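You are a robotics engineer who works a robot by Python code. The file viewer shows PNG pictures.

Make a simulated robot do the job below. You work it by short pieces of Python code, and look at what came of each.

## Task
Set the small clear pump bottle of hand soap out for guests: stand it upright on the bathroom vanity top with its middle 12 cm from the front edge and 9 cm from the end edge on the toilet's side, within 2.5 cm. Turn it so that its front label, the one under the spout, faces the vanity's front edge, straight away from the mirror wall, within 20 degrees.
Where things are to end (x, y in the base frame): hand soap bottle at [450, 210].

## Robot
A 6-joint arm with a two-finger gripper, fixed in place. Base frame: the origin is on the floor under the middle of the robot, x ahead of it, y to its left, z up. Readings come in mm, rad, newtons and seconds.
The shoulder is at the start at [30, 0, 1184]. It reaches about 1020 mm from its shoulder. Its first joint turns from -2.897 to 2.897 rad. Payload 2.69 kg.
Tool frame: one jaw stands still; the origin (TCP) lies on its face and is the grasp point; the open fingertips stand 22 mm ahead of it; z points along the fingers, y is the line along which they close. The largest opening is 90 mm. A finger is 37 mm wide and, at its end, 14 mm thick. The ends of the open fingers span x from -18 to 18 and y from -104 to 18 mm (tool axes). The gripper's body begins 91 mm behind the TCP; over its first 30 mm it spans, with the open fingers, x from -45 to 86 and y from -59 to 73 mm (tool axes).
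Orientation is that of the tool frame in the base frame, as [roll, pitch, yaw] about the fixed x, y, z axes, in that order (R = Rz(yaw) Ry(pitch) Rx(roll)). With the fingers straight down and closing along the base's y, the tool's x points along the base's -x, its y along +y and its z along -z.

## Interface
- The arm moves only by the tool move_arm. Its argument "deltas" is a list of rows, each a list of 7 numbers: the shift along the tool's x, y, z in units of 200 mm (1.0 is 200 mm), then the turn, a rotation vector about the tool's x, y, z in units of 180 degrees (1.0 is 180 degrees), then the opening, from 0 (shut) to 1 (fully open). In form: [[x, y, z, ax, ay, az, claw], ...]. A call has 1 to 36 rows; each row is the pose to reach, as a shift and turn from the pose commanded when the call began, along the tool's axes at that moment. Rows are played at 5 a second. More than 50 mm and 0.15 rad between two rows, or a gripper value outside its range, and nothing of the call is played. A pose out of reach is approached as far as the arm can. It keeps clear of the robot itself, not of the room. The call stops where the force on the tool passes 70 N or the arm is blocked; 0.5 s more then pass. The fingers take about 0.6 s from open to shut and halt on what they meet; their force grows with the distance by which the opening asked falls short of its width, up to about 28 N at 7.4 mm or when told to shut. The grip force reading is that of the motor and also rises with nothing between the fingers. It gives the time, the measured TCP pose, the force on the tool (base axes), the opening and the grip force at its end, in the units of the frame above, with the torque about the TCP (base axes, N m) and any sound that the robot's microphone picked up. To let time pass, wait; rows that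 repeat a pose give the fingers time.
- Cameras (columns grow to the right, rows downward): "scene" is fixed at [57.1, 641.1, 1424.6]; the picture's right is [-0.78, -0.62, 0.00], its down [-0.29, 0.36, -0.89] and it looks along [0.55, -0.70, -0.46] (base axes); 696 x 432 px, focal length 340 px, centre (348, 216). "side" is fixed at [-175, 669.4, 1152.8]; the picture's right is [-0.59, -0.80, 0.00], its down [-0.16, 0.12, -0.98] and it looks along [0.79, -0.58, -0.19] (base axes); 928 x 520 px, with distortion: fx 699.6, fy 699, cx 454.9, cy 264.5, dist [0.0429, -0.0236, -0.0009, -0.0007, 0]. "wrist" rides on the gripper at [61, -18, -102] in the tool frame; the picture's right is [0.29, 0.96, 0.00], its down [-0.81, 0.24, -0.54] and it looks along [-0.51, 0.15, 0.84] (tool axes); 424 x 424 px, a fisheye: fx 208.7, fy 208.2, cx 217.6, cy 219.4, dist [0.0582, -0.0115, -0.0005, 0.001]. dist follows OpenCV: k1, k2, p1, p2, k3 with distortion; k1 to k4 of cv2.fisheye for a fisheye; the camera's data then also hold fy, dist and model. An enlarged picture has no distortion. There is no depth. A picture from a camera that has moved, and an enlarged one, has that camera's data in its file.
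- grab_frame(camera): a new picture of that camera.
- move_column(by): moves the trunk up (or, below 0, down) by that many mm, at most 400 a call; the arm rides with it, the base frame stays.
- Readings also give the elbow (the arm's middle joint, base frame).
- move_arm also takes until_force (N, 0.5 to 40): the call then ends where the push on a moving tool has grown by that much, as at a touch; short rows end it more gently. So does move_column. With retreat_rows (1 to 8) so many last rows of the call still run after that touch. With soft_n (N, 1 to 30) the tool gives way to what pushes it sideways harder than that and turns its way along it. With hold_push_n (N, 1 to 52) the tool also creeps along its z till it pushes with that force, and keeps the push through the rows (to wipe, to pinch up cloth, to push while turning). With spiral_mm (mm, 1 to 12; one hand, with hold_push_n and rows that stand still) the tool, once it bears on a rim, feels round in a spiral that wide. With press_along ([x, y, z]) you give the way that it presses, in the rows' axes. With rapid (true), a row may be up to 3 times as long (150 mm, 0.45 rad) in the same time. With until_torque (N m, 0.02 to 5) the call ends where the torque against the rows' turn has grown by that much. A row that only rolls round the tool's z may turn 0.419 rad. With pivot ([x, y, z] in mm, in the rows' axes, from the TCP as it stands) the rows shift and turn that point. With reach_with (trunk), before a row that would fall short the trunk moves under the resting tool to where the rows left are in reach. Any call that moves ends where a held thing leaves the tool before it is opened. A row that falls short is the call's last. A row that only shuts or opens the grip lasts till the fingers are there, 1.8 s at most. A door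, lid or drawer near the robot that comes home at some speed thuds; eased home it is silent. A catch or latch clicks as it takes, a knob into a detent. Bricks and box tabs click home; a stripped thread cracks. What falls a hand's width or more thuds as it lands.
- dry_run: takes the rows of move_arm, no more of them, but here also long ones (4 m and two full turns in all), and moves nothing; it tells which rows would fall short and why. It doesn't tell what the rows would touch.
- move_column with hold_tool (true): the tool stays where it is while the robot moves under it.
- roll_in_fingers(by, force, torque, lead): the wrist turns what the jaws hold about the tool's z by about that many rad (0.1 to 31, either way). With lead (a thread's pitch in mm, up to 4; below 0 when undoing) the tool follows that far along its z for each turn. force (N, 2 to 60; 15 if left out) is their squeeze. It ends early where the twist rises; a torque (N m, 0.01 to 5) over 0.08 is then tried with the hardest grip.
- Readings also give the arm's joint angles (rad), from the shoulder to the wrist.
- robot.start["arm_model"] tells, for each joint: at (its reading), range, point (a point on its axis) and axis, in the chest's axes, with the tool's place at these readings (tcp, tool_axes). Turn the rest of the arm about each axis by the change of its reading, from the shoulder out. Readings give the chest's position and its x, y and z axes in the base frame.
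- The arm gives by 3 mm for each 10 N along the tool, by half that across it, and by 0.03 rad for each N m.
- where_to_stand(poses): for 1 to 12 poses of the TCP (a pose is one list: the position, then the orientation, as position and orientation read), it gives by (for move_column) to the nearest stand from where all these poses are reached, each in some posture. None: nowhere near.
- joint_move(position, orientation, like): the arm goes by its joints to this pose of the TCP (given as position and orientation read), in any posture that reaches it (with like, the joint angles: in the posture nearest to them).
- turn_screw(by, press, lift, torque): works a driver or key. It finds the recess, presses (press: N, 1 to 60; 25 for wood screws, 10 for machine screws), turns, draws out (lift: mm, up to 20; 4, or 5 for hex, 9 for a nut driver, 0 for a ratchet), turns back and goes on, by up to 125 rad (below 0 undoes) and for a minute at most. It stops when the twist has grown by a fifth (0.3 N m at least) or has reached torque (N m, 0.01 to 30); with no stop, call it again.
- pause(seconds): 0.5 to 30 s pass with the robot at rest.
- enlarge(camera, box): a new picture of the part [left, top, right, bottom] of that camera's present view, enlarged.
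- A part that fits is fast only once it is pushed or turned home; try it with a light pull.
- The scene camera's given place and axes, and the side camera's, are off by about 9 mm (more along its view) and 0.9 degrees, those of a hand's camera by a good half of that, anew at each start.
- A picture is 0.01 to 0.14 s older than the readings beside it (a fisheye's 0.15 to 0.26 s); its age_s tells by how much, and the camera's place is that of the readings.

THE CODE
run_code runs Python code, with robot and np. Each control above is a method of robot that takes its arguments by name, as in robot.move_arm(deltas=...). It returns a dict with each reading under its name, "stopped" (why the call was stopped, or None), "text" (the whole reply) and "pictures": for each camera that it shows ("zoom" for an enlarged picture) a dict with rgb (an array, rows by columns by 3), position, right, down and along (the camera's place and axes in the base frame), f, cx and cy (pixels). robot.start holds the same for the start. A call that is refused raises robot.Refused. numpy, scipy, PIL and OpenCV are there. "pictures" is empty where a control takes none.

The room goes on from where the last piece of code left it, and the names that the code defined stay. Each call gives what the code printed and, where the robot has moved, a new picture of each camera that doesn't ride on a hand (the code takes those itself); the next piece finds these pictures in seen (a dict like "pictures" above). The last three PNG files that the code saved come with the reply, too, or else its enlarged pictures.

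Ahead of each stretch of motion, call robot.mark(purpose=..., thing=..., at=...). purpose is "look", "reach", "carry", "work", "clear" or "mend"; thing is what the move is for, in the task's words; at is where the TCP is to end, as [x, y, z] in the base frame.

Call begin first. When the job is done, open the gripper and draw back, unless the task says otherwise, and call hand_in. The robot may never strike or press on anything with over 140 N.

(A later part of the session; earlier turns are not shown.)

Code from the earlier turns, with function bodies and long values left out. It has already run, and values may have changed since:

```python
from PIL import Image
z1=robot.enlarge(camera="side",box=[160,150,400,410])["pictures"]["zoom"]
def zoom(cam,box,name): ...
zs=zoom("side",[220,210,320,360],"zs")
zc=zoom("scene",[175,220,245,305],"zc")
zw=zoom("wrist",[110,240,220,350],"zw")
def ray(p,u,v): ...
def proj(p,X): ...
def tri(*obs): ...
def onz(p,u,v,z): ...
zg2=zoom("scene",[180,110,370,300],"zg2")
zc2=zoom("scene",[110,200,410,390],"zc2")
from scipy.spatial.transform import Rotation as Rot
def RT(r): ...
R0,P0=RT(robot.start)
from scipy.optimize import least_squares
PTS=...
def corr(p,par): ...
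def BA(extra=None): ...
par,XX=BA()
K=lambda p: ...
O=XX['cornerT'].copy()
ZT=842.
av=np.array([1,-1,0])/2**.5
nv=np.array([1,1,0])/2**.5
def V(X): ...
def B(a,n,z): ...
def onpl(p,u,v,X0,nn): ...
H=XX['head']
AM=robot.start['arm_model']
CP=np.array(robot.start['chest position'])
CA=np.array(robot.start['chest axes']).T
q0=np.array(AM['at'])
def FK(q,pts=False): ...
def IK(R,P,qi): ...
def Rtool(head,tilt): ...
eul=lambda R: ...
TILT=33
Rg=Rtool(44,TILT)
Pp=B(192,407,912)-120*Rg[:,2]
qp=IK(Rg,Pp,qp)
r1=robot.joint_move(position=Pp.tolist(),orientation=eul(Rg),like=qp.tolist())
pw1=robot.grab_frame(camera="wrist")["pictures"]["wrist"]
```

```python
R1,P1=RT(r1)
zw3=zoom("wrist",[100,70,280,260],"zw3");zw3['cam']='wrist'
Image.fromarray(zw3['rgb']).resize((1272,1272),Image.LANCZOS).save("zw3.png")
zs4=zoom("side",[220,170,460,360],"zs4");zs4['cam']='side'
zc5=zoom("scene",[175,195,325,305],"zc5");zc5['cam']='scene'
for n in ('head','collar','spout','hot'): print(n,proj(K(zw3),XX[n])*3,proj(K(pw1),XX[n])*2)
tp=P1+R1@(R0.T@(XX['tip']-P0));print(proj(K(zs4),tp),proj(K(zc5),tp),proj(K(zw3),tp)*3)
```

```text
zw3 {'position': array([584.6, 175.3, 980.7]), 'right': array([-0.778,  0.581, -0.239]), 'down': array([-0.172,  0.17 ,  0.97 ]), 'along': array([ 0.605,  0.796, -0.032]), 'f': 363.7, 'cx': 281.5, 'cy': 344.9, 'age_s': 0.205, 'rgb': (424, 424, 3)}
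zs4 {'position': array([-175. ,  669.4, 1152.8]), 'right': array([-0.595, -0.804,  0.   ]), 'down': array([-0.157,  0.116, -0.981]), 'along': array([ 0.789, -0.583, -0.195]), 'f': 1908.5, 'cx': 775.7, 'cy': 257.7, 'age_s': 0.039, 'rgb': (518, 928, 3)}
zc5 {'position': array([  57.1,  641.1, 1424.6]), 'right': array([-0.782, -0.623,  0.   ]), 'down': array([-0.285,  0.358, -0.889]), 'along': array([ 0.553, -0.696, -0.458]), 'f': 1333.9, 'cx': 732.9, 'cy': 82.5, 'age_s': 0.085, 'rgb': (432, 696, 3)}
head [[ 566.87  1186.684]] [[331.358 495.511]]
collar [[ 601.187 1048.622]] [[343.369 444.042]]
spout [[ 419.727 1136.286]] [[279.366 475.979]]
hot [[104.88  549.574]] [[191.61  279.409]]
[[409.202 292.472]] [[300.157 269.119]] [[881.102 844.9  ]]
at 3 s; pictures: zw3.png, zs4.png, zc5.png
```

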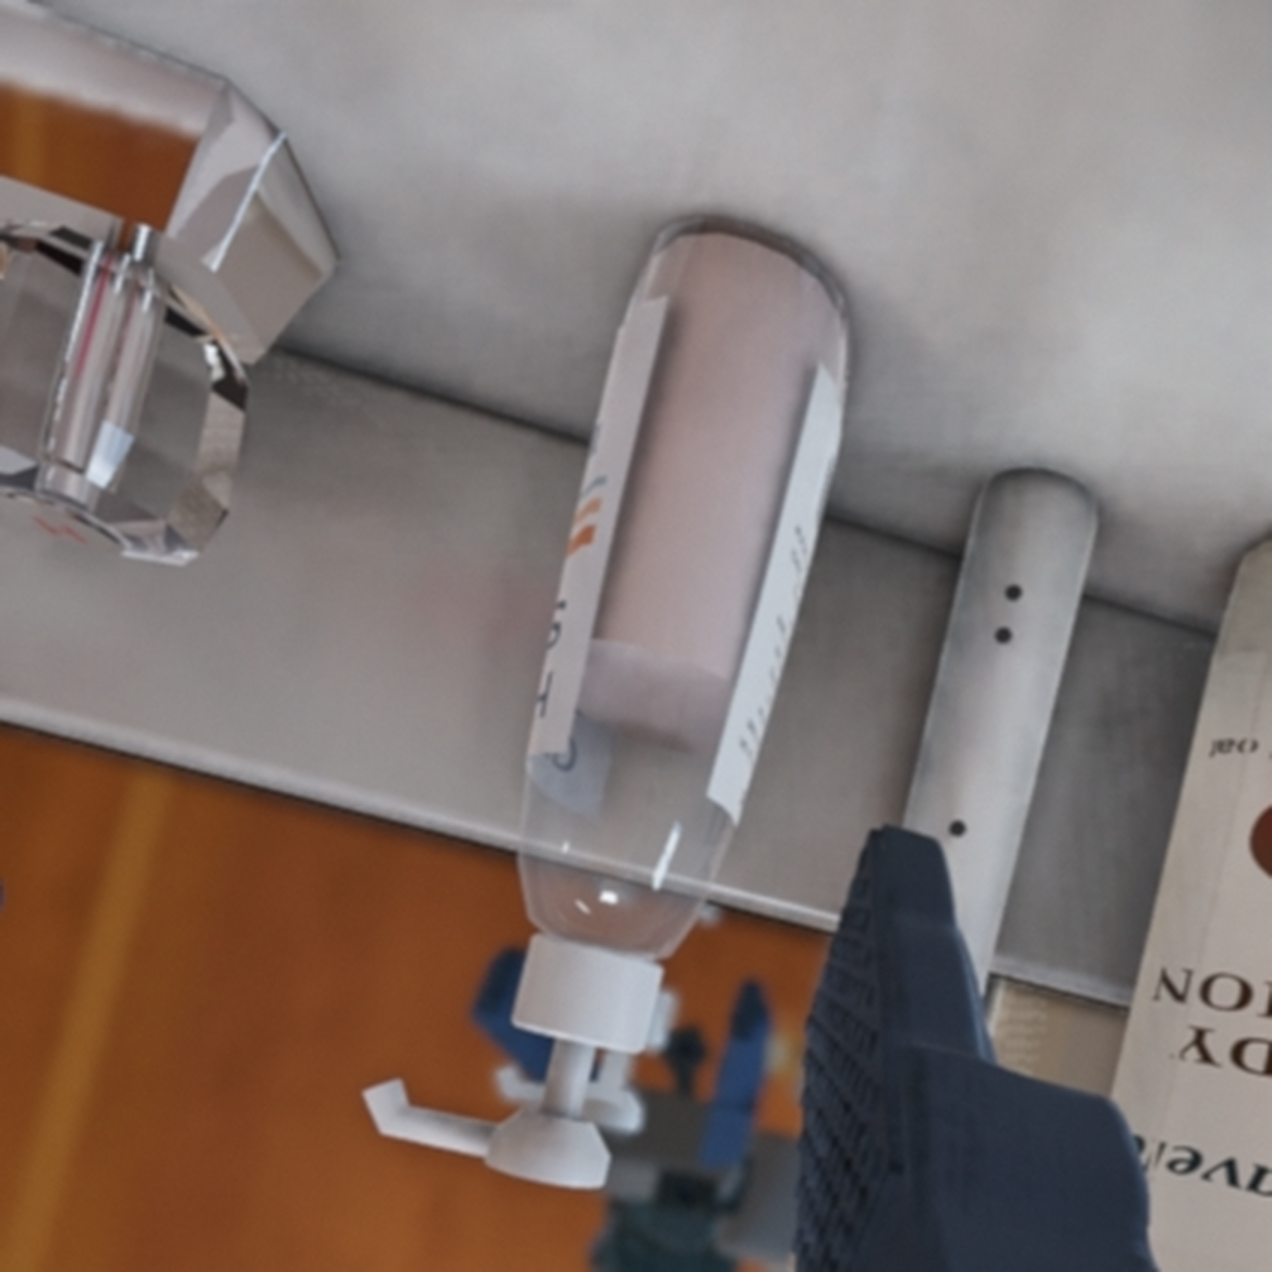

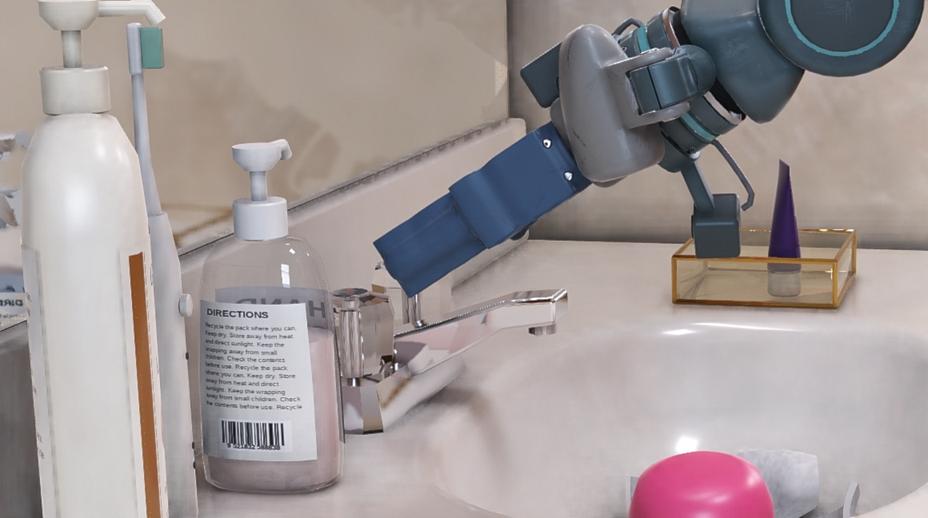

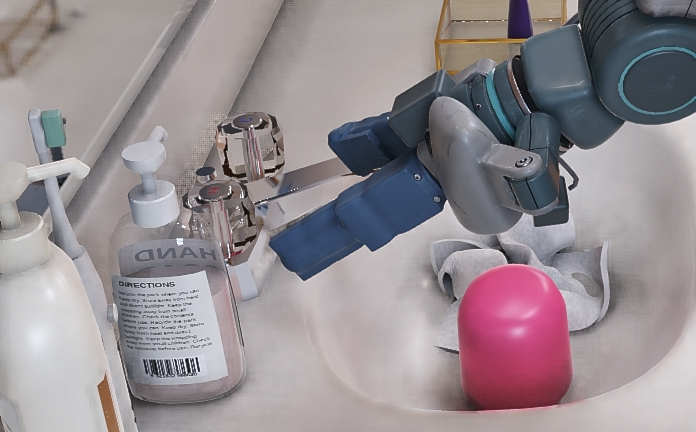

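```python
w=lambda u,v:(zw3,(u+.5)/3-.5,(v+.5)/3-.5)
PTS['head'].append(w(546,1171));PTS['collar'].append(w(578,1034));PTS['hot'].append(w(61,530));PTS['spout'].append(w(385,1128))
PTS['labTR']=[(zs,504,247),(zc,367,223),(zw,167,148),w(708,795)]
PTS['labBR']=[(zs,519,445),(zc,396,361),(zw,195,72),w(818,365)]
PTS['dot1']=[(zs,364,452),w(1013,593)];PTS['dot3']=[(zs,355,313),w(957,829)]
PTS['tip1']=[(zs4,409,296),(zc5,302,274),w(884,826)]
def extra(X):
    t=R1.T@(X['tip1']-P1);t0=R0.T@(X['tip']-P0)
    return list((t-t0)/1.)
par,XX=BA(extra)
for n in ['head','collar','spout','labTR','labBR','dot1','dot3','brush','hot','cornerT','backT']: print(n,V(XX[n]),XX[n].round(1))
print(R1.T@(XX['tip1']-P1))
H=XX['head']
for nm,uv in dict(L1=(588,440),R1=(830,490),L2=(553,590),R2=(795,640),L3=(527,750),R3=(738,820),colL=(512,1018),colR=(644,1050),knob=(248,400),fbase=(340,262)).items():
    p,u,v=w(*uv);print(nm,V(onpl(K(p),u,v,H,nv)))
for nm,uv in dict(bL=(945,610),bR=(1075,630),bL2=(905,820)).items():
    p,u,v=w(*uv);print(nm,V(onpl(K(p),u,v,B(0,432,0),nv)))
for nm,uv in dict(fl1=(668,296),fl2=(570,750),bl1=(818,365),bl2=(708,795)).items():
    p,u,v=w(*uv);print(nm,V(onpl(K(p),u,v,XX['labTR'],nv)))
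print('backsplash',[V(onz(K(zw3),*w(*uv)[1:],XX['cornerT'][2])) for uv in [(300,352),(580,440),(900,540),(1200,632)]])
for nm,o in dict(labTL=[(zs,372,242),(zc,246,228),(zw,211,181)],bcTL=[(zs,399,395),(zc,286,338),(zw,228,117)],bcTR=[(zs,477,398),(zc,357,335),(zw,204,96)]).items():
    X,e=tri(*[(K(p),u,v) for p,u,v in o]);print(nm,V(X),e)
print('cam low',V(onpl(K(zs4),718,257,P1,av)),V(P1))
```

```text
cost 20.350585291278207 205 max 2.9900522309457864
[[-2.7   3.3   1.7   0.03 -0.29  0.26]
 [ 4.8  -5.7  -2.4   0.    0.15 -1.54]
 [ 0.    0.9  -7.2  -0.59 -0.17  0.64]]
head [ 230.4  409.3 1018.6] [ 758.8  316.  1018.6]
collar [230.4 409.1 989.6] [758.6 315.9 989.6]
spout [ 261.9  407.6 1015.1] [ 779.8  292.6 1015.1]
labTR [215.  381.  940.5] [727.9 307.  940.5]
labBR [213.5 378.9 859.1] [725.3 306.5 859.1]
dot1 [160.8 419.3 870.6] [716.6 372.4 870.6]
dot3 [161.  419.2 925.6] [716.7 372.2 925.6]
brush [ 153.9  431.3 1086.6] [ 720.2  385.7 1086.6]
hot [347.4 409.9 916.9] [841.9 233.8 916.9]
cornerT [  0.7  -0.7 839.5] [306.4 188.6 839.5]
backT [  4.6 488.9 839.5] [655.4 532.1 839.5]
[15.491 -0.268 22.903]
L1 [256.2 409.3 870.4]
R1 [206.  409.3 865.5]
L2 [255.9 409.3 902.1]
R2 [205.9 409.3 898.3]
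L3 [253.4 409.3 935.2]
R3 [208.7 409.3 938.1]
colL [243.9 409.3 989.1]
colR [216.6 409.3 989.4]
knob [320.5 409.3 882.5]
fbase [310.3 409.3 850.7]
bL [173.2 432.  873.3]
bR [141.5 432.  869. ]
bL2 [171.1 432.  923.8]
fl1 [242.6 381.  854.5]
fl2 [240.6 381.  939. ]
bl1 [213.6 381.  858.1]
bl2 [214.9 381.  940.4]
backsplash [array([342.7, 472.8, 839.5]), array([271.9, 474.2, 839.5]), array([183.9, 475.7, 839.5]), array([ 94.1, 476.2, 839.5])]
labTL [213.  434.9 940.7] [1.1, 1.0, 2.1]
bcTL [207.  425.7 879.8] [0.2, 0.5, 0.5]
bcTR [208.2 393.2 879.4] [0.1, 0.3, 0.3]
cam low [189.7 164.  975. ] [189.7 306.2 977.5]
at 3 s; pictures: none, as the robot has not moved
```

```python
from scipy.spatial.transform import Slerp
cmd=[Rg.copy(),Pp.copy()]
def rows_of(poses):
    Rc,Pc=cmd
    return [list(Rc.T@(P-Pc)/200)+list(Rot.from_matrix(Rc.T@R).as_rotvec()/np.pi)+[float(g)] for R,P,g in poses]
def play(poses,**kw):
    r=robot.move_arm(deltas=rows_of(poses),**kw)
    if r['stopped'] is None: cmd[:]=[poses[-1][0].copy(),poses[-1][1].copy()]
    else: cmd[:]=RT(r)
    print(r['text']);print('V',V(r['position']));return r
ease=lambda s:s*s*(3-2*s)
HG=42.5;Pa=B(203,409,904)
poses=[]
for s in np.linspace(0,1,10)[1:]:
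    e=ease(s);poses.append((Rtool(44+(HG-44)*e,TILT),Pp+(Pa-Pp)*e,(90-22*min(1,s*2))/90))
robot.mark(purpose="reach",thing="hand soap bottle",at=B(207,409,904).round().tolist())
r2=play(poses)
pw2=robot.grab_frame(camera="wrist")["pictures"]["wrist"];pw2['cam']='wrist'
Image.fromarray(pw2["rgb"]).resize((848,848),Image.LANCZOS).save("w2.png")
zs5=zoom("side",[180,190,420,380],"zs5");zs5['cam']='side'
zc6=zoom("scene",[160,210,290,310],"zc6");zc6['cam']='scene'
```

```text
time_s: 5.6
position: [739.4, 334.5, 904.1]
orientation: [3.138, 0.993, -2.399]
force: [0.0, 0.4, 0.6]
torque: [0.01, -0.01, -0.01]
opening: 66.8
finger_force: 0.0
joint angles: [-0.34, 1.073, 0.0, 1.553, -0.684, -0.55, 0.379]
elbow: [384.8, 126.1, 1344.7]
joints allow a turn about the tool's z of: [2.618, -3.316]
trunk travel left (down, up): [-253.0, 287.0]
chest position: [4.8, 1.7, 1182.5]
chest axes: [[1.0, 0.0, -0.0039], [0.0, 1.0, -0.0013], [0.0039, 0.0013, 1.0]]
V [203.7 408.6 904.1]
zs5 {'position': array([-175. ,  669.4, 1152.8]), 'right': array([-0.595, -0.804,  0.   ]), 'down': array([-0.157,  0.116, -0.981]), 'along': array([ 0.789, -0.583, -0.195]), 'f': 1909.3, 'cx': 883.9, 'cy': 203.1, 'age_s': 0.082, 'rgb': (518, 928, 3)}
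zc6 {'position': array([  57.1,  641.1, 1424.6]), 'right': array([-0.782, -0.623,  0.   ]), 'down': array([-0.285,  0.358, -0.889]), 'along': array([ 0.553, -0.696, -0.458]), 'f': 1467.3, 'cx': 879.4, 'cy': 25.9, 'age_s': 0.062, 'rgb': (432, 696, 3)}
at 6 s; pictures: scene, side, w2.png, zs5.png, zc6.png
```

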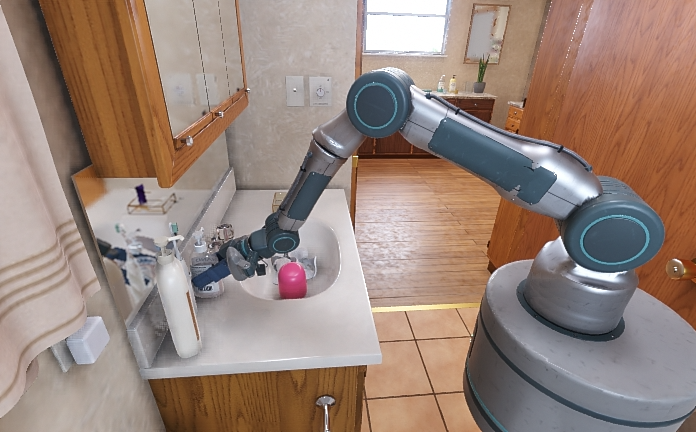

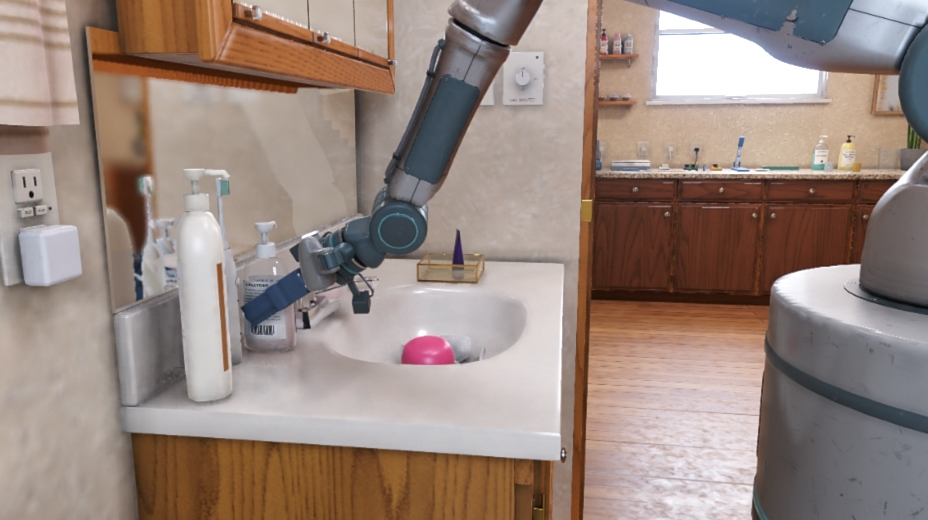

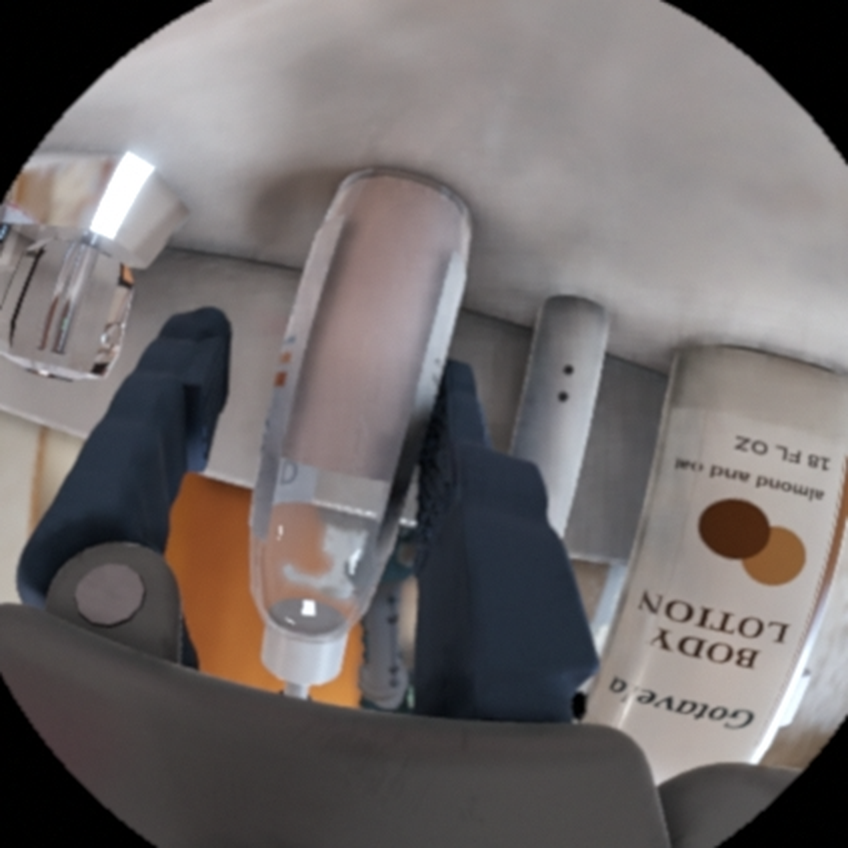

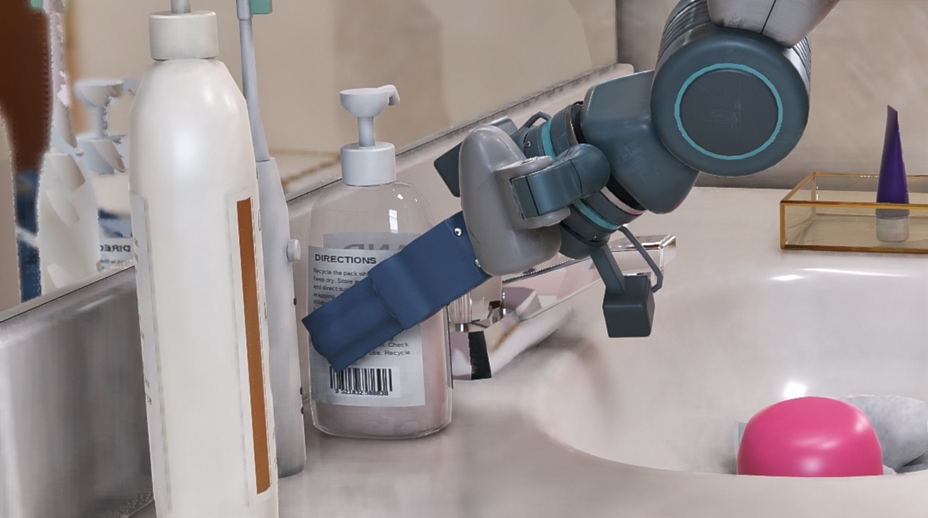

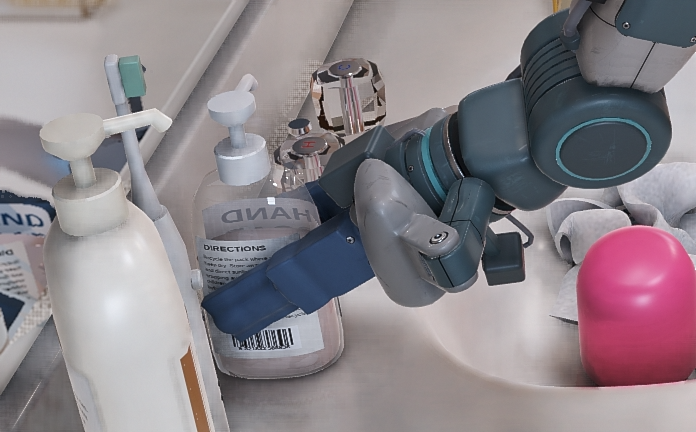

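```python
Rh=Rtool(HG,TILT);Pgr=B(206,409,904);G=0.40
r3=play([(Rh,B(204.5,409,904),60/90),(Rh,Pgr,52/90),(Rh,Pgr,44/90),(Rh,Pgr,G)])
pw3=robot.grab_frame(camera="wrist")["pictures"]["wrist"];pw3['cam']='wrist'
Image.fromarray(pw3["rgb"]).resize((848,848),Image.LANCZOS).save("w3.png")
zs6=zoom("side",[180,190,420,380],"zs6");zs6['cam']='side'
zc7=zoom("scene",[160,210,290,310],"zc7");zc7['cam']='scene'
```

```text
time_s: 7.4
position: [741.8, 333.1, 902.9]
orientation: [3.138, 0.993, -2.399]
force: [-0.3, -0.7, -0.4]
mean force: [-0.44, 0.14, -0.14]
torque: [0.0, 0.08, -0.02]
opening: 43.3
finger_force: 27.5
joint angles: [-0.337, 1.075, 0.0, 1.55, -0.691, -0.55, 0.384]
elbow: [384.5, 123.1, 1343.3]
joints allow a turn about the tool's z of: [2.618, -3.316]
trunk travel left (down, up): [-253.0, 287.0]
chest position: [4.8, 1.7, 1182.5]
chest axes: [[1.0, 0.0, -0.0039], [0.0, 1.0, -0.0013], [0.0039, 0.0013, 1.0]]
V [206.4 409.3 902.9]
zs6 {'position': array([-175. ,  669.4, 1152.8]), 'right': array([-0.595, -0.804,  0.   ]), 'down': array([-0.157,  0.116, -0.981]), 'along': array([ 0.789, -0.583, -0.195]), 'f': 1909.3, 'cx': 883.9, 'cy': 203.1, 'age_s': 0.067, 'rgb': (518, 928, 3)}
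zc7 {'position': array([  57.1,  641.1, 1424.6]), 'right': array([-0.782, -0.623,  0.   ]), 'down': array([-0.285,  0.358, -0.889]), 'along': array([ 0.553, -0.696, -0.458]), 'f': 1467.3, 'cx': 879.4, 'cy': 25.9, 'age_s': 0.046, 'rgb': (432, 696, 3)}
at 7 s; pictures: scene, side, w3.png, zs6.png, zc7.png
```

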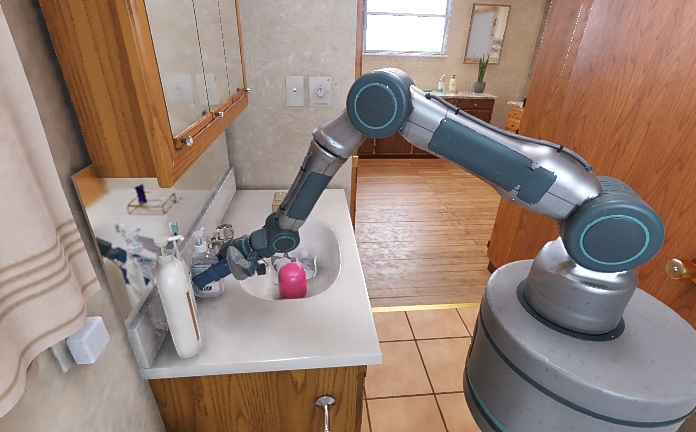

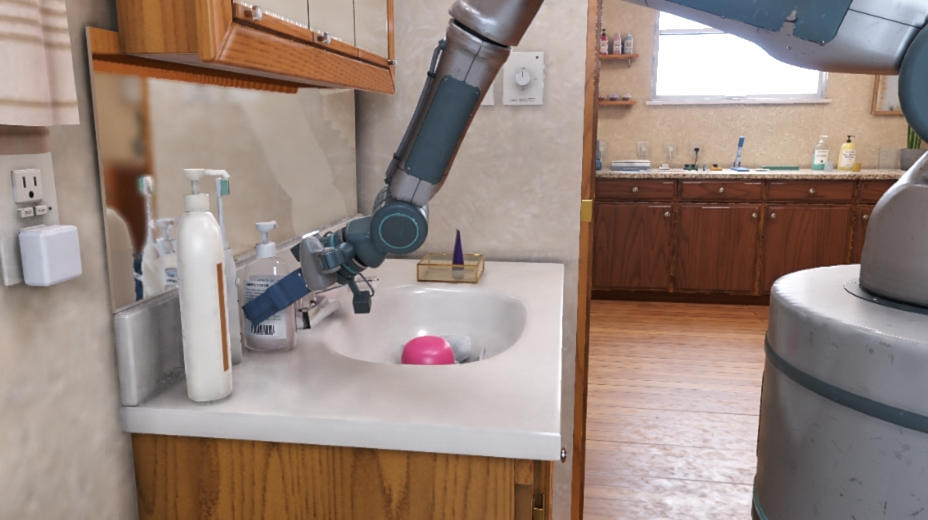

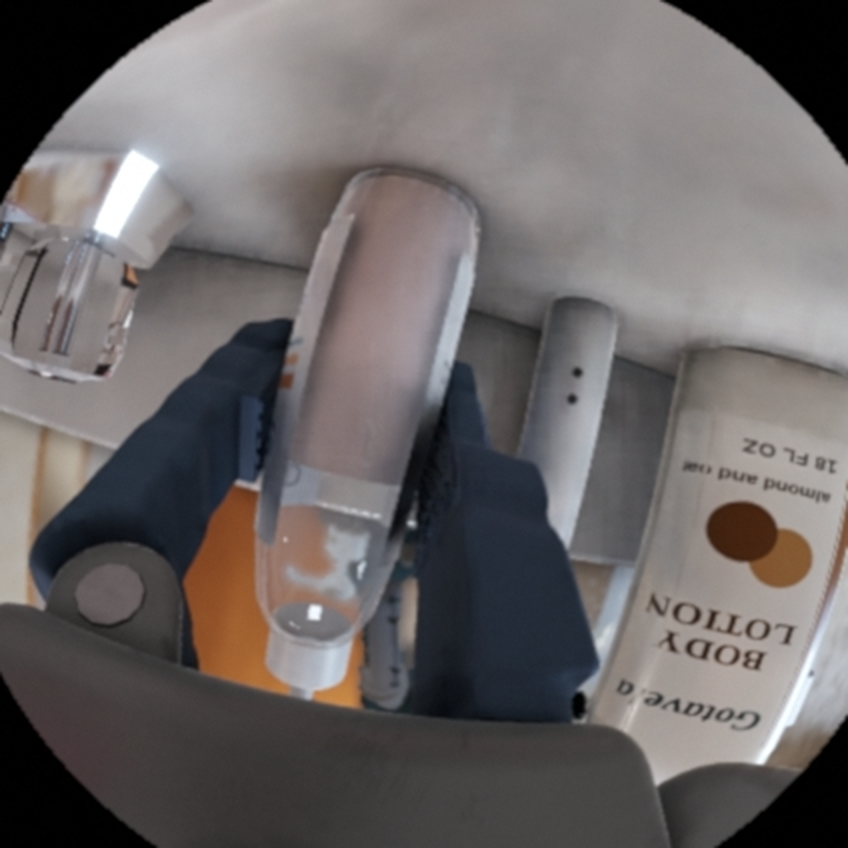

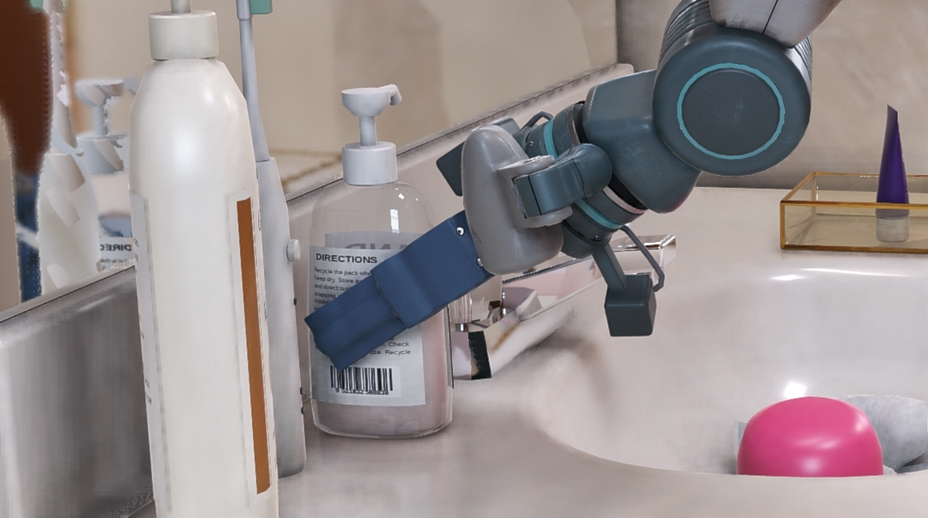

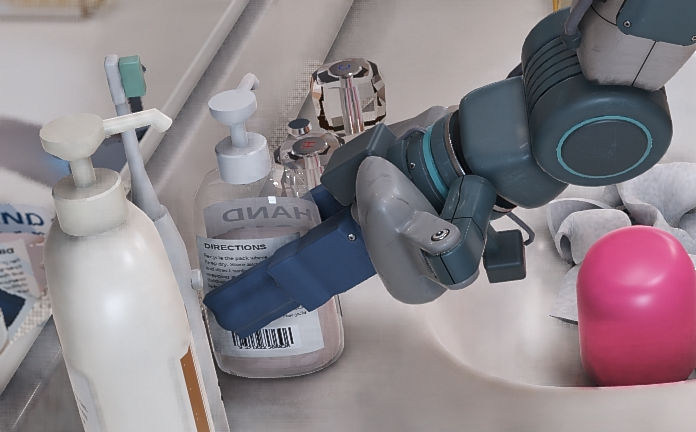

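```python
Rf=Rtool(-45,TILT);GOAL=np.array([452.,210.,0]);Pf=GOAL+23*Rf[:,1]+[0,0,904]
vs,vf=V(Pgr),V(Pf);cl=lambda x:float(np.clip(x,0,1))
poses=[];q=np.array(r3['joint angles'])
for s in np.linspace(0,1,27)[1:]:
    n=vs[1]+(vf[1]-vs[1])*ease(cl((s-.07)/.86));e=ease(cl((s-.25)/.72))
    a=vs[0]+(vf[0]-vs[0])*e;z=904+38*ease(cl(s/.27))-28*ease(cl((s-.72)/.28))
    R=Rtool(HG+(-45-HG)*e,TILT);P=B(a,n,z);poses.append((R,P,G));q=IK(R,P,q)
    print(V(P),V(P+R@[0,120,-170]),V(P+R@[-45,73,-91]),q)
d=robot.dry_run(deltas=rows_of(poses));print(d['text'])
```

```text
[206.  409.  906.1] [ 79.9 271.8 998.7] [130.8 360.4 993.4] [-0.338  1.079  0.     1.539 -0.694 -0.541  0.39 ]
[206.  408.9 911.5] [  79.9  271.7 1004.1] [130.8 360.4 998.8] [-0.338  1.068  0.     1.545 -0.7   -0.537  0.398]
[206.  406.8 918.9] [  79.9  269.6 1011.5] [ 130.8  358.3 1006.2] [-0.337  1.05   0.     1.559 -0.706 -0.535  0.403]
[206.  401.8 927. ] [  79.9  264.6 1019.5] [ 130.8  353.3 1014.3] [-0.333  1.027  0.     1.584 -0.709 -0.538  0.403]
[206.  394.2 934.4] [  79.9  257.  1027. ] [ 130.8  345.7 1021.7] [-0.327  1.002  0.     1.617 -0.709 -0.545  0.398]
[206.  384.3 939.8] [  79.9  247.1 1032.4] [ 130.8  335.8 1027.1] [-0.32   0.979  0.     1.655 -0.706 -0.559  0.386]
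[205.8 372.4 942. ] [  79.2  235.6 1034.6] [ 130.4  324.1 1029.3] [-0.312  0.959  0.     1.697 -0.69  -0.578  0.362]
[203.9 358.8 942. ] [  74.   225.1 1034.6] [ 127.3  312.3 1029.3] [-0.312  0.939  0.     1.752 -0.623 -0.598  0.308]
[200.3 343.7 942. ] [  64.3  216.3 1034.6] [ 121.7  300.8 1029.3] [-0.321  0.916  0.     1.817 -0.512 -0.621  0.234]
[195.2 327.5 942. ] [  51.2  209.2 1034.6] [ 114.   289.9 1029.3] [-0.34   0.892  0.     1.887 -0.367 -0.65   0.152]
[188.9 310.4 942. ] [  35.6  204.3 1034.6] [ 104.8  279.6 1029.3] [-0.369  0.869  0.     1.958 -0.2   -0.685  0.073]
[181.5 292.7 942. ] [  18.8  201.8 1034.6] [  94.9  270.  1029.3] [-0.409  0.849  0.     2.025 -0.019 -0.727  0.006]
[173.3 274.7 942. ] [   1.9  201.6 1034.6] [  84.8  261.4 1029.3] [-0.459  0.832  0.     2.082  0.17  -0.77  -0.046]
[164.5 256.7 942. ] [ -14.1  203.7 1034.6] [  75.1  253.6 1029.3] [-0.516  0.821  0.     2.126  0.364 -0.811 -0.082]
[155.3 239.  942. ] [ -28.4  207.7 1034.6] [  66.1  246.7 1029.3] [-0.578  0.813  0.     2.156  0.561 -0.846 -0.109]
[145.9 221.9 942. ] [ -40.2  213.2 1034.6] [  58.3  240.3 1029.3] [-0.641  0.81   0.     2.171  0.758 -0.874 -0.132]
[136.6 205.7 942. ] [ -49.3  219.6 1034.6] [  51.8  234.6 1029.3] [-0.7    0.809  0.     2.172  0.952 -0.896 -0.156]
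[127.5 190.6 942. ] [ -55.4  226.4 1034.6] [  46.7  229.3 1029.3] [-0.752  0.812  0.     2.161  1.137 -0.916 -0.182]
[118.8 177.  941.9] [ -58.9  233.1 1034.5] [  42.9  224.5 1029.2] [-0.796  0.817  0.     2.142  1.307 -0.937 -0.21 ]
[110.8 165.1 939.7] [ -60.1  239.3 1032.3] [  40.3  220.2 1027. ] [-0.83   0.828  0.     2.116  1.456 -0.959 -0.234]
[103.7 155.2 935.5] [ -59.7  244.8 1028.1] [  38.6  216.5 1022.8] [-0.855  0.846  0.     2.087  1.58  -0.982 -0.25 ]
[ 97.7 147.6 930.1] [ -58.2  249.6 1022.7] [  37.6  213.8 1017.4] [-0.872  0.866  0.     2.057  1.679 -1.003 -0.261]
[ 93.1 142.6 924.3] [ -56.4  253.9 1016.9] [  37.   212.4 1011.6] [-0.883  0.886  0.     2.028  1.753 -1.02  -0.268]
[ 89.9 140.5 919.2] [ -54.9  257.8 1011.8] [  36.8  212.5 1006.5] [-0.889  0.903  0.     2.004  1.801 -1.032 -0.273]
[ 88.5 140.4 915.4] [ -54.1  260.3 1008. ] [  36.7  213.4 1002.7] [-0.891  0.915  0.     1.989  1.821 -1.037 -0.275]
[ 88.5 140.4 914. ] [ -54.1  260.4 1006.6] [  36.7  213.4 1001.3] [-0.891  0.919  0.     1.987  1.821 -1.037 -0.273]
every row is in reach
at 7 s; pictures: scene, side
```

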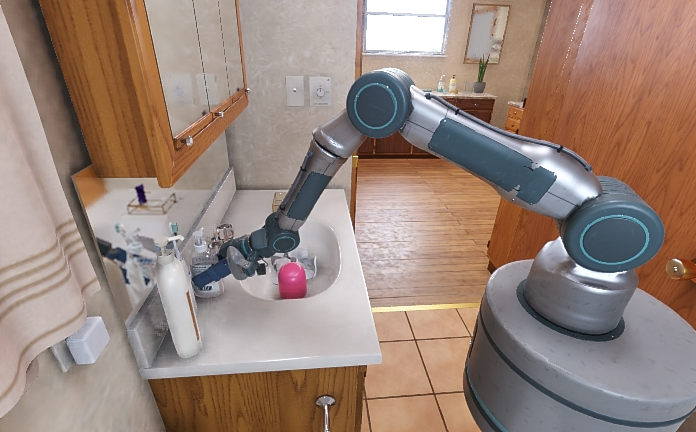

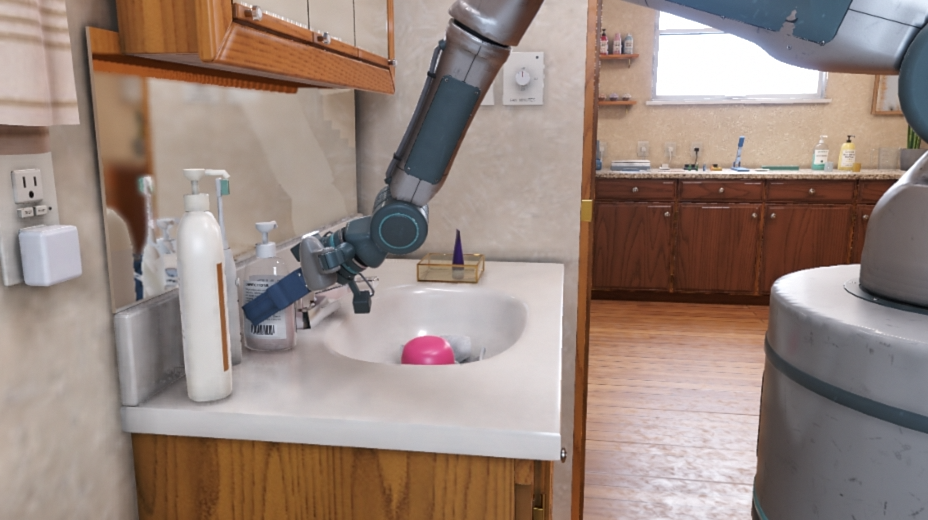

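```python
robot.mark(purpose="carry",thing="hand soap bottle",at=Pf.round().tolist())
r4=play(poses)
pw4=robot.grab_frame(camera="wrist")["pictures"]["wrist"];pw4['cam']='wrist'
Image.fromarray(pw4["rgb"]).resize((848,848),Image.LANCZOS).save("w4.png")
zs7=zoom("side",[330,210,600,470],"zs7");zs7['cam']='side'
zc8=zoom("scene",[250,220,410,380],"zc8");zc8['cam']='scene'
```

```text
time_s: 12.8
position: [467.1, 226.6, 915.5]
orientation: [3.139, 0.992, 2.359]
force: [-0.6, 0.6, -2.7]
torque: [0.06, -0.05, 0.01]
opening: 43.3
finger_force: 27.1
joint angles: [-0.894, 0.909, 0.0, 2.004, 1.813, -1.033, -0.262]
elbow: [243.2, 267.7, 1399.8]
joints allow a turn about the tool's z of: [3.142, -2.618]
trunk travel left (down, up): [-253.0, 287.0]
chest position: [3.9, 3.6, 1183.7]
chest axes: [[1.0, 0.0, -0.0026], [0.0, 1.0, -0.0024], [0.0026, 0.0024, 1.0]]
V [ 87.5 139.8 915.5]
zs7 {'position': array([-175. ,  669.4, 1152.8]), 'right': array([-0.595, -0.804,  0.   ]), 'down': array([-0.157,  0.116, -0.981]), 'along': array([ 0.789, -0.583, -0.195]), 'f': 1397.1, 'cx': 443.7, 'cy': 108.8, 'age_s': 0.051, 'rgb': (518, 928, 3)}
zc8 {'position': array([  57.1,  641.1, 1424.6]), 'right': array([-0.782, -0.623,  0.   ]), 'down': array([-0.285,  0.358, -0.889]), 'along': array([ 0.553, -0.696, -0.458]), 'f': 917.1, 'cx': 396.6, 'cy': -10.8, 'age_s': 0.097, 'rgb': (432, 696, 3)}
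at 13 s; pictures: scene, side, w4.png, zs7.png, zc8.png
```

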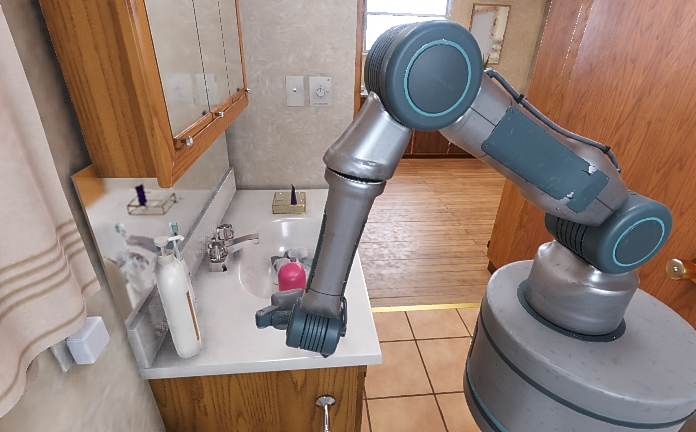

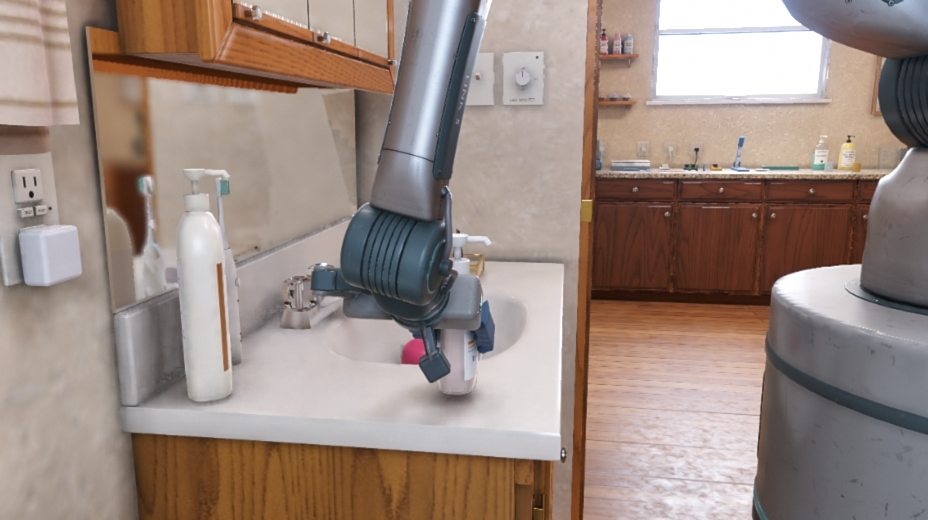

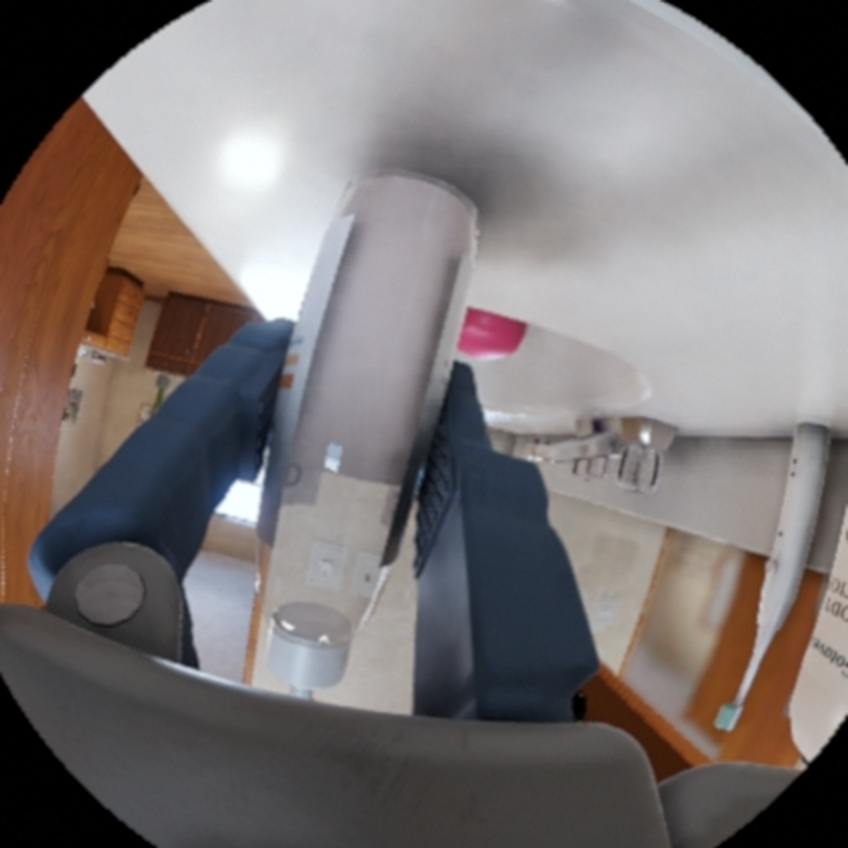

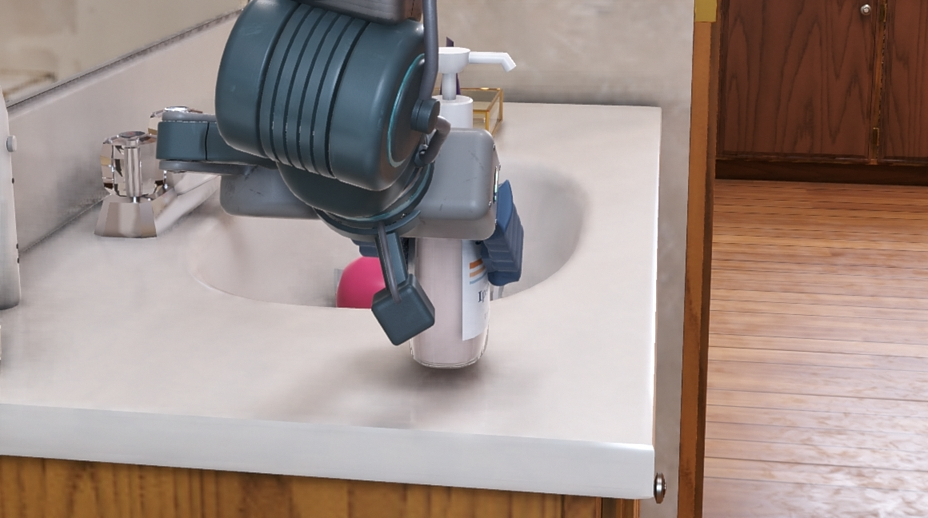

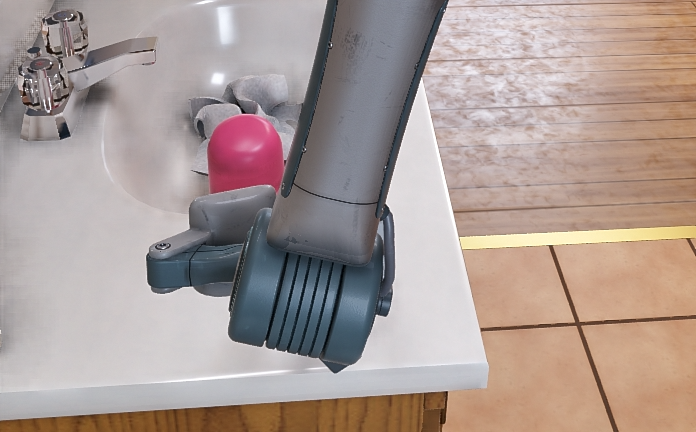

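```python
r5=play([(Rf,np.r_[Pf[:2],z],G) for z in (910,907,905,903.5,902.5,901.5,900.5,899.5)],until_force=3.0)
pw5=robot.grab_frame(camera="wrist")["pictures"]["wrist"];pw5['cam']='wrist'
Image.fromarray(pw5["rgb"]).resize((848,848),Image.LANCZOS).save("w5.png")
zs8=zoom("side",[400,320,520,420],"zs8");zs8['cam']='side'
```

```text
time_s: 14.7
position: [467.9, 227.3, 902.6]
orientation: [3.139, 0.992, 2.359]
force: [0.8, 0.1, -2.9]
torque: [0.0, -0.03, 0.02]
opening: 43.3
finger_force: 28.0
joint angles: [-0.892, 0.935, 0.0, 1.991, 1.805, -1.028, -0.243]
elbow: [248.9, 273.7, 1396.1]
joints allow a turn about the tool's z of: [3.142, -2.618]
trunk travel left (down, up): [-253.0, 287.0]
chest position: [3.9, 3.4, 1183.7]
chest axes: [[1.0, 0.0, -0.0025], [0.0, 1.0, -0.0023], [0.0025, 0.0023, 1.0]]
stopped in row 7: the force on the tool changed by as much as was asked; the commanded pose now lies on the row's line, as far along as the tool got
V [ 87.5 140.8 902.6]
zs8 {'position': array([-175. ,  669.4, 1152.8]), 'right': array([-0.595, -0.804,  0.   ]), 'down': array([-0.157,  0.116, -0.981]), 'along': array([ 0.789, -0.583, -0.195]), 'f': 3631.1, 'cx': 437.4, 'cy': -288.2, 'age_s': 0.078, 'rgb': (518, 928, 3)}
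at 15 s; pictures: scene, side, w5.png, zs8.png
```

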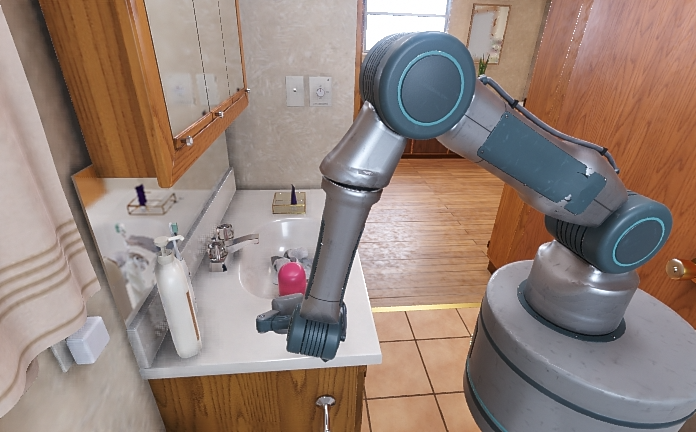

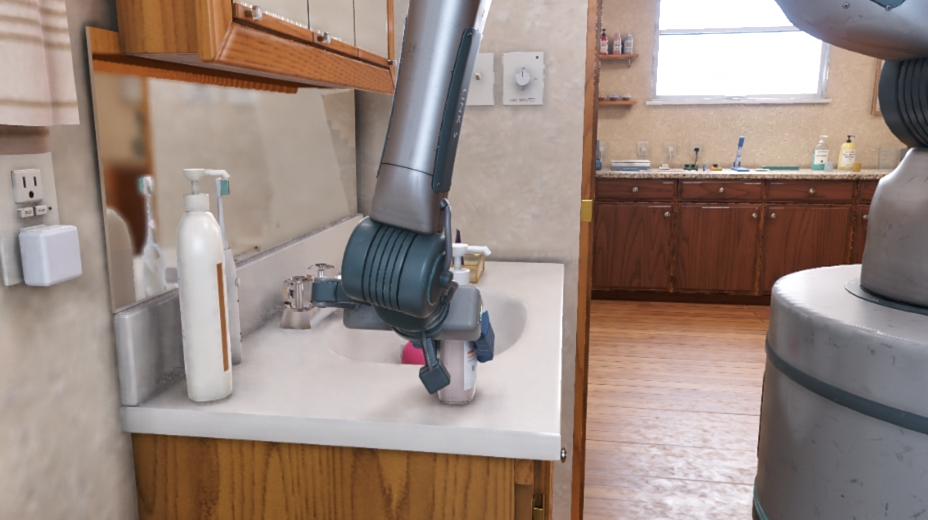

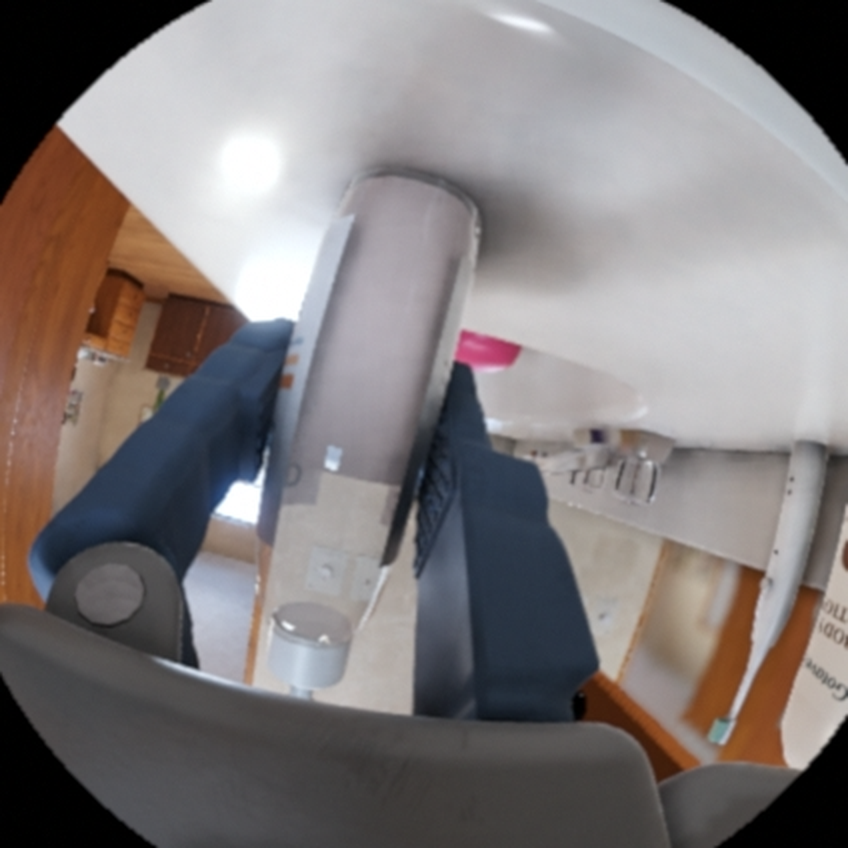

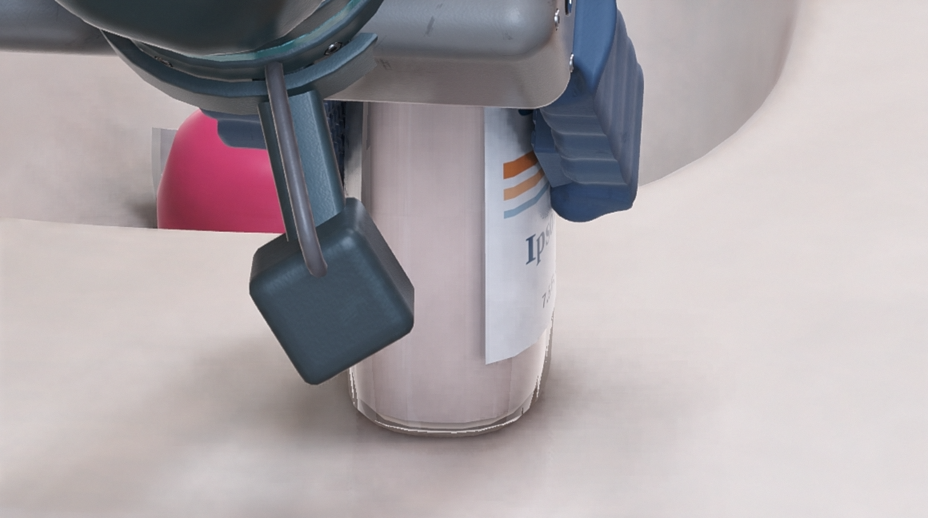

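```python
Rc,Pc=cmd[0].copy(),cmd[1].copy();y,zt=Rc[:,1],Rc[:,2];Pd=Pc+[0,0,-.6]
poses=[(Rc,Pd,42/90),(Rc,Pd+.5*y,49/90),(Rc,Pd+3*y,60/90),(Rc,Pd+7*y,74/90)]
for s in np.linspace(0,1,10)[1:]:
    poses.append((Rc,Pd+(7+5*cl(3*s))*y-150*ease(s)*zt,min(1,(74+110*s)/90)))
robot.mark(purpose="clear",thing="hand soap bottle",at=poses[-1][1].round().tolist())
r6=play(poses)
pw6=robot.grab_frame(camera="wrist")["pictures"]["wrist"];pw6['cam']='wrist'
Image.fromarray(pw6["rgb"]).resize((848,848),Image.LANCZOS).save("w6.png")
zw7=zoom("wrist",[100,70,280,260],"zw7");zw7['cam']='wrist'
Image.fromarray(zw7['rgb']).resize((1272,1272),Image.LANCZOS).save("zw7.png")
zs9=zoom("side",[330,210,600,470],"zs9");zs9['cam']='side'
```

```text
time_s: 18.7
position: [388.9, 323.2, 984.2]
orientation: [-3.131, 0.993, 2.368]
force: [0.7, 0.0, 0.0]
torque: [0.02, -0.02, -0.01]
opening: 89.7
finger_force: 0.1
joint angles: [-1.134, 0.796, 0.0, 1.915, 2.126, -1.183, -0.44]
elbow: [164.3, 287.5, 1440.6]
joints allow a turn about the tool's z of: [3.316, -2.443]
trunk travel left (down, up): [-253.0, 287.0]
chest position: [3.2, 3.6, 1182.8]
chest axes: [[1.0, 0.0, -0.0018], [0.0, 1.0, -0.0026], [0.0018, 0.0026, 1.0]]
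V [-36.2 152.8 984.2]
zw7 {'position': array([290.5, 394.8, 988.5]), 'right': array([ 0.564,  0.788, -0.246]), 'down': array([0.171, 0.18 , 0.969]), 'along': array([ 0.808, -0.589, -0.033]), 'f': 363.7, 'cx': 281.5, 'cy': 344.9, 'age_s': 0.199, 'rgb': (424, 424, 3)}
zs9 {'position': array([-175. ,  669.4, 1152.8]), 'right': array([-0.595, -0.804,  0.   ]), 'down': array([-0.157,  0.116, -0.981]), 'along': array([ 0.789, -0.583, -0.195]), 'f': 1397.1, 'cx': 443.7, 'cy': 108.8, 'age_s': 0.066, 'rgb': (518, 928, 3)}
at 19 s; pictures: scene, side, w6.png, zw7.png, zs9.png
```

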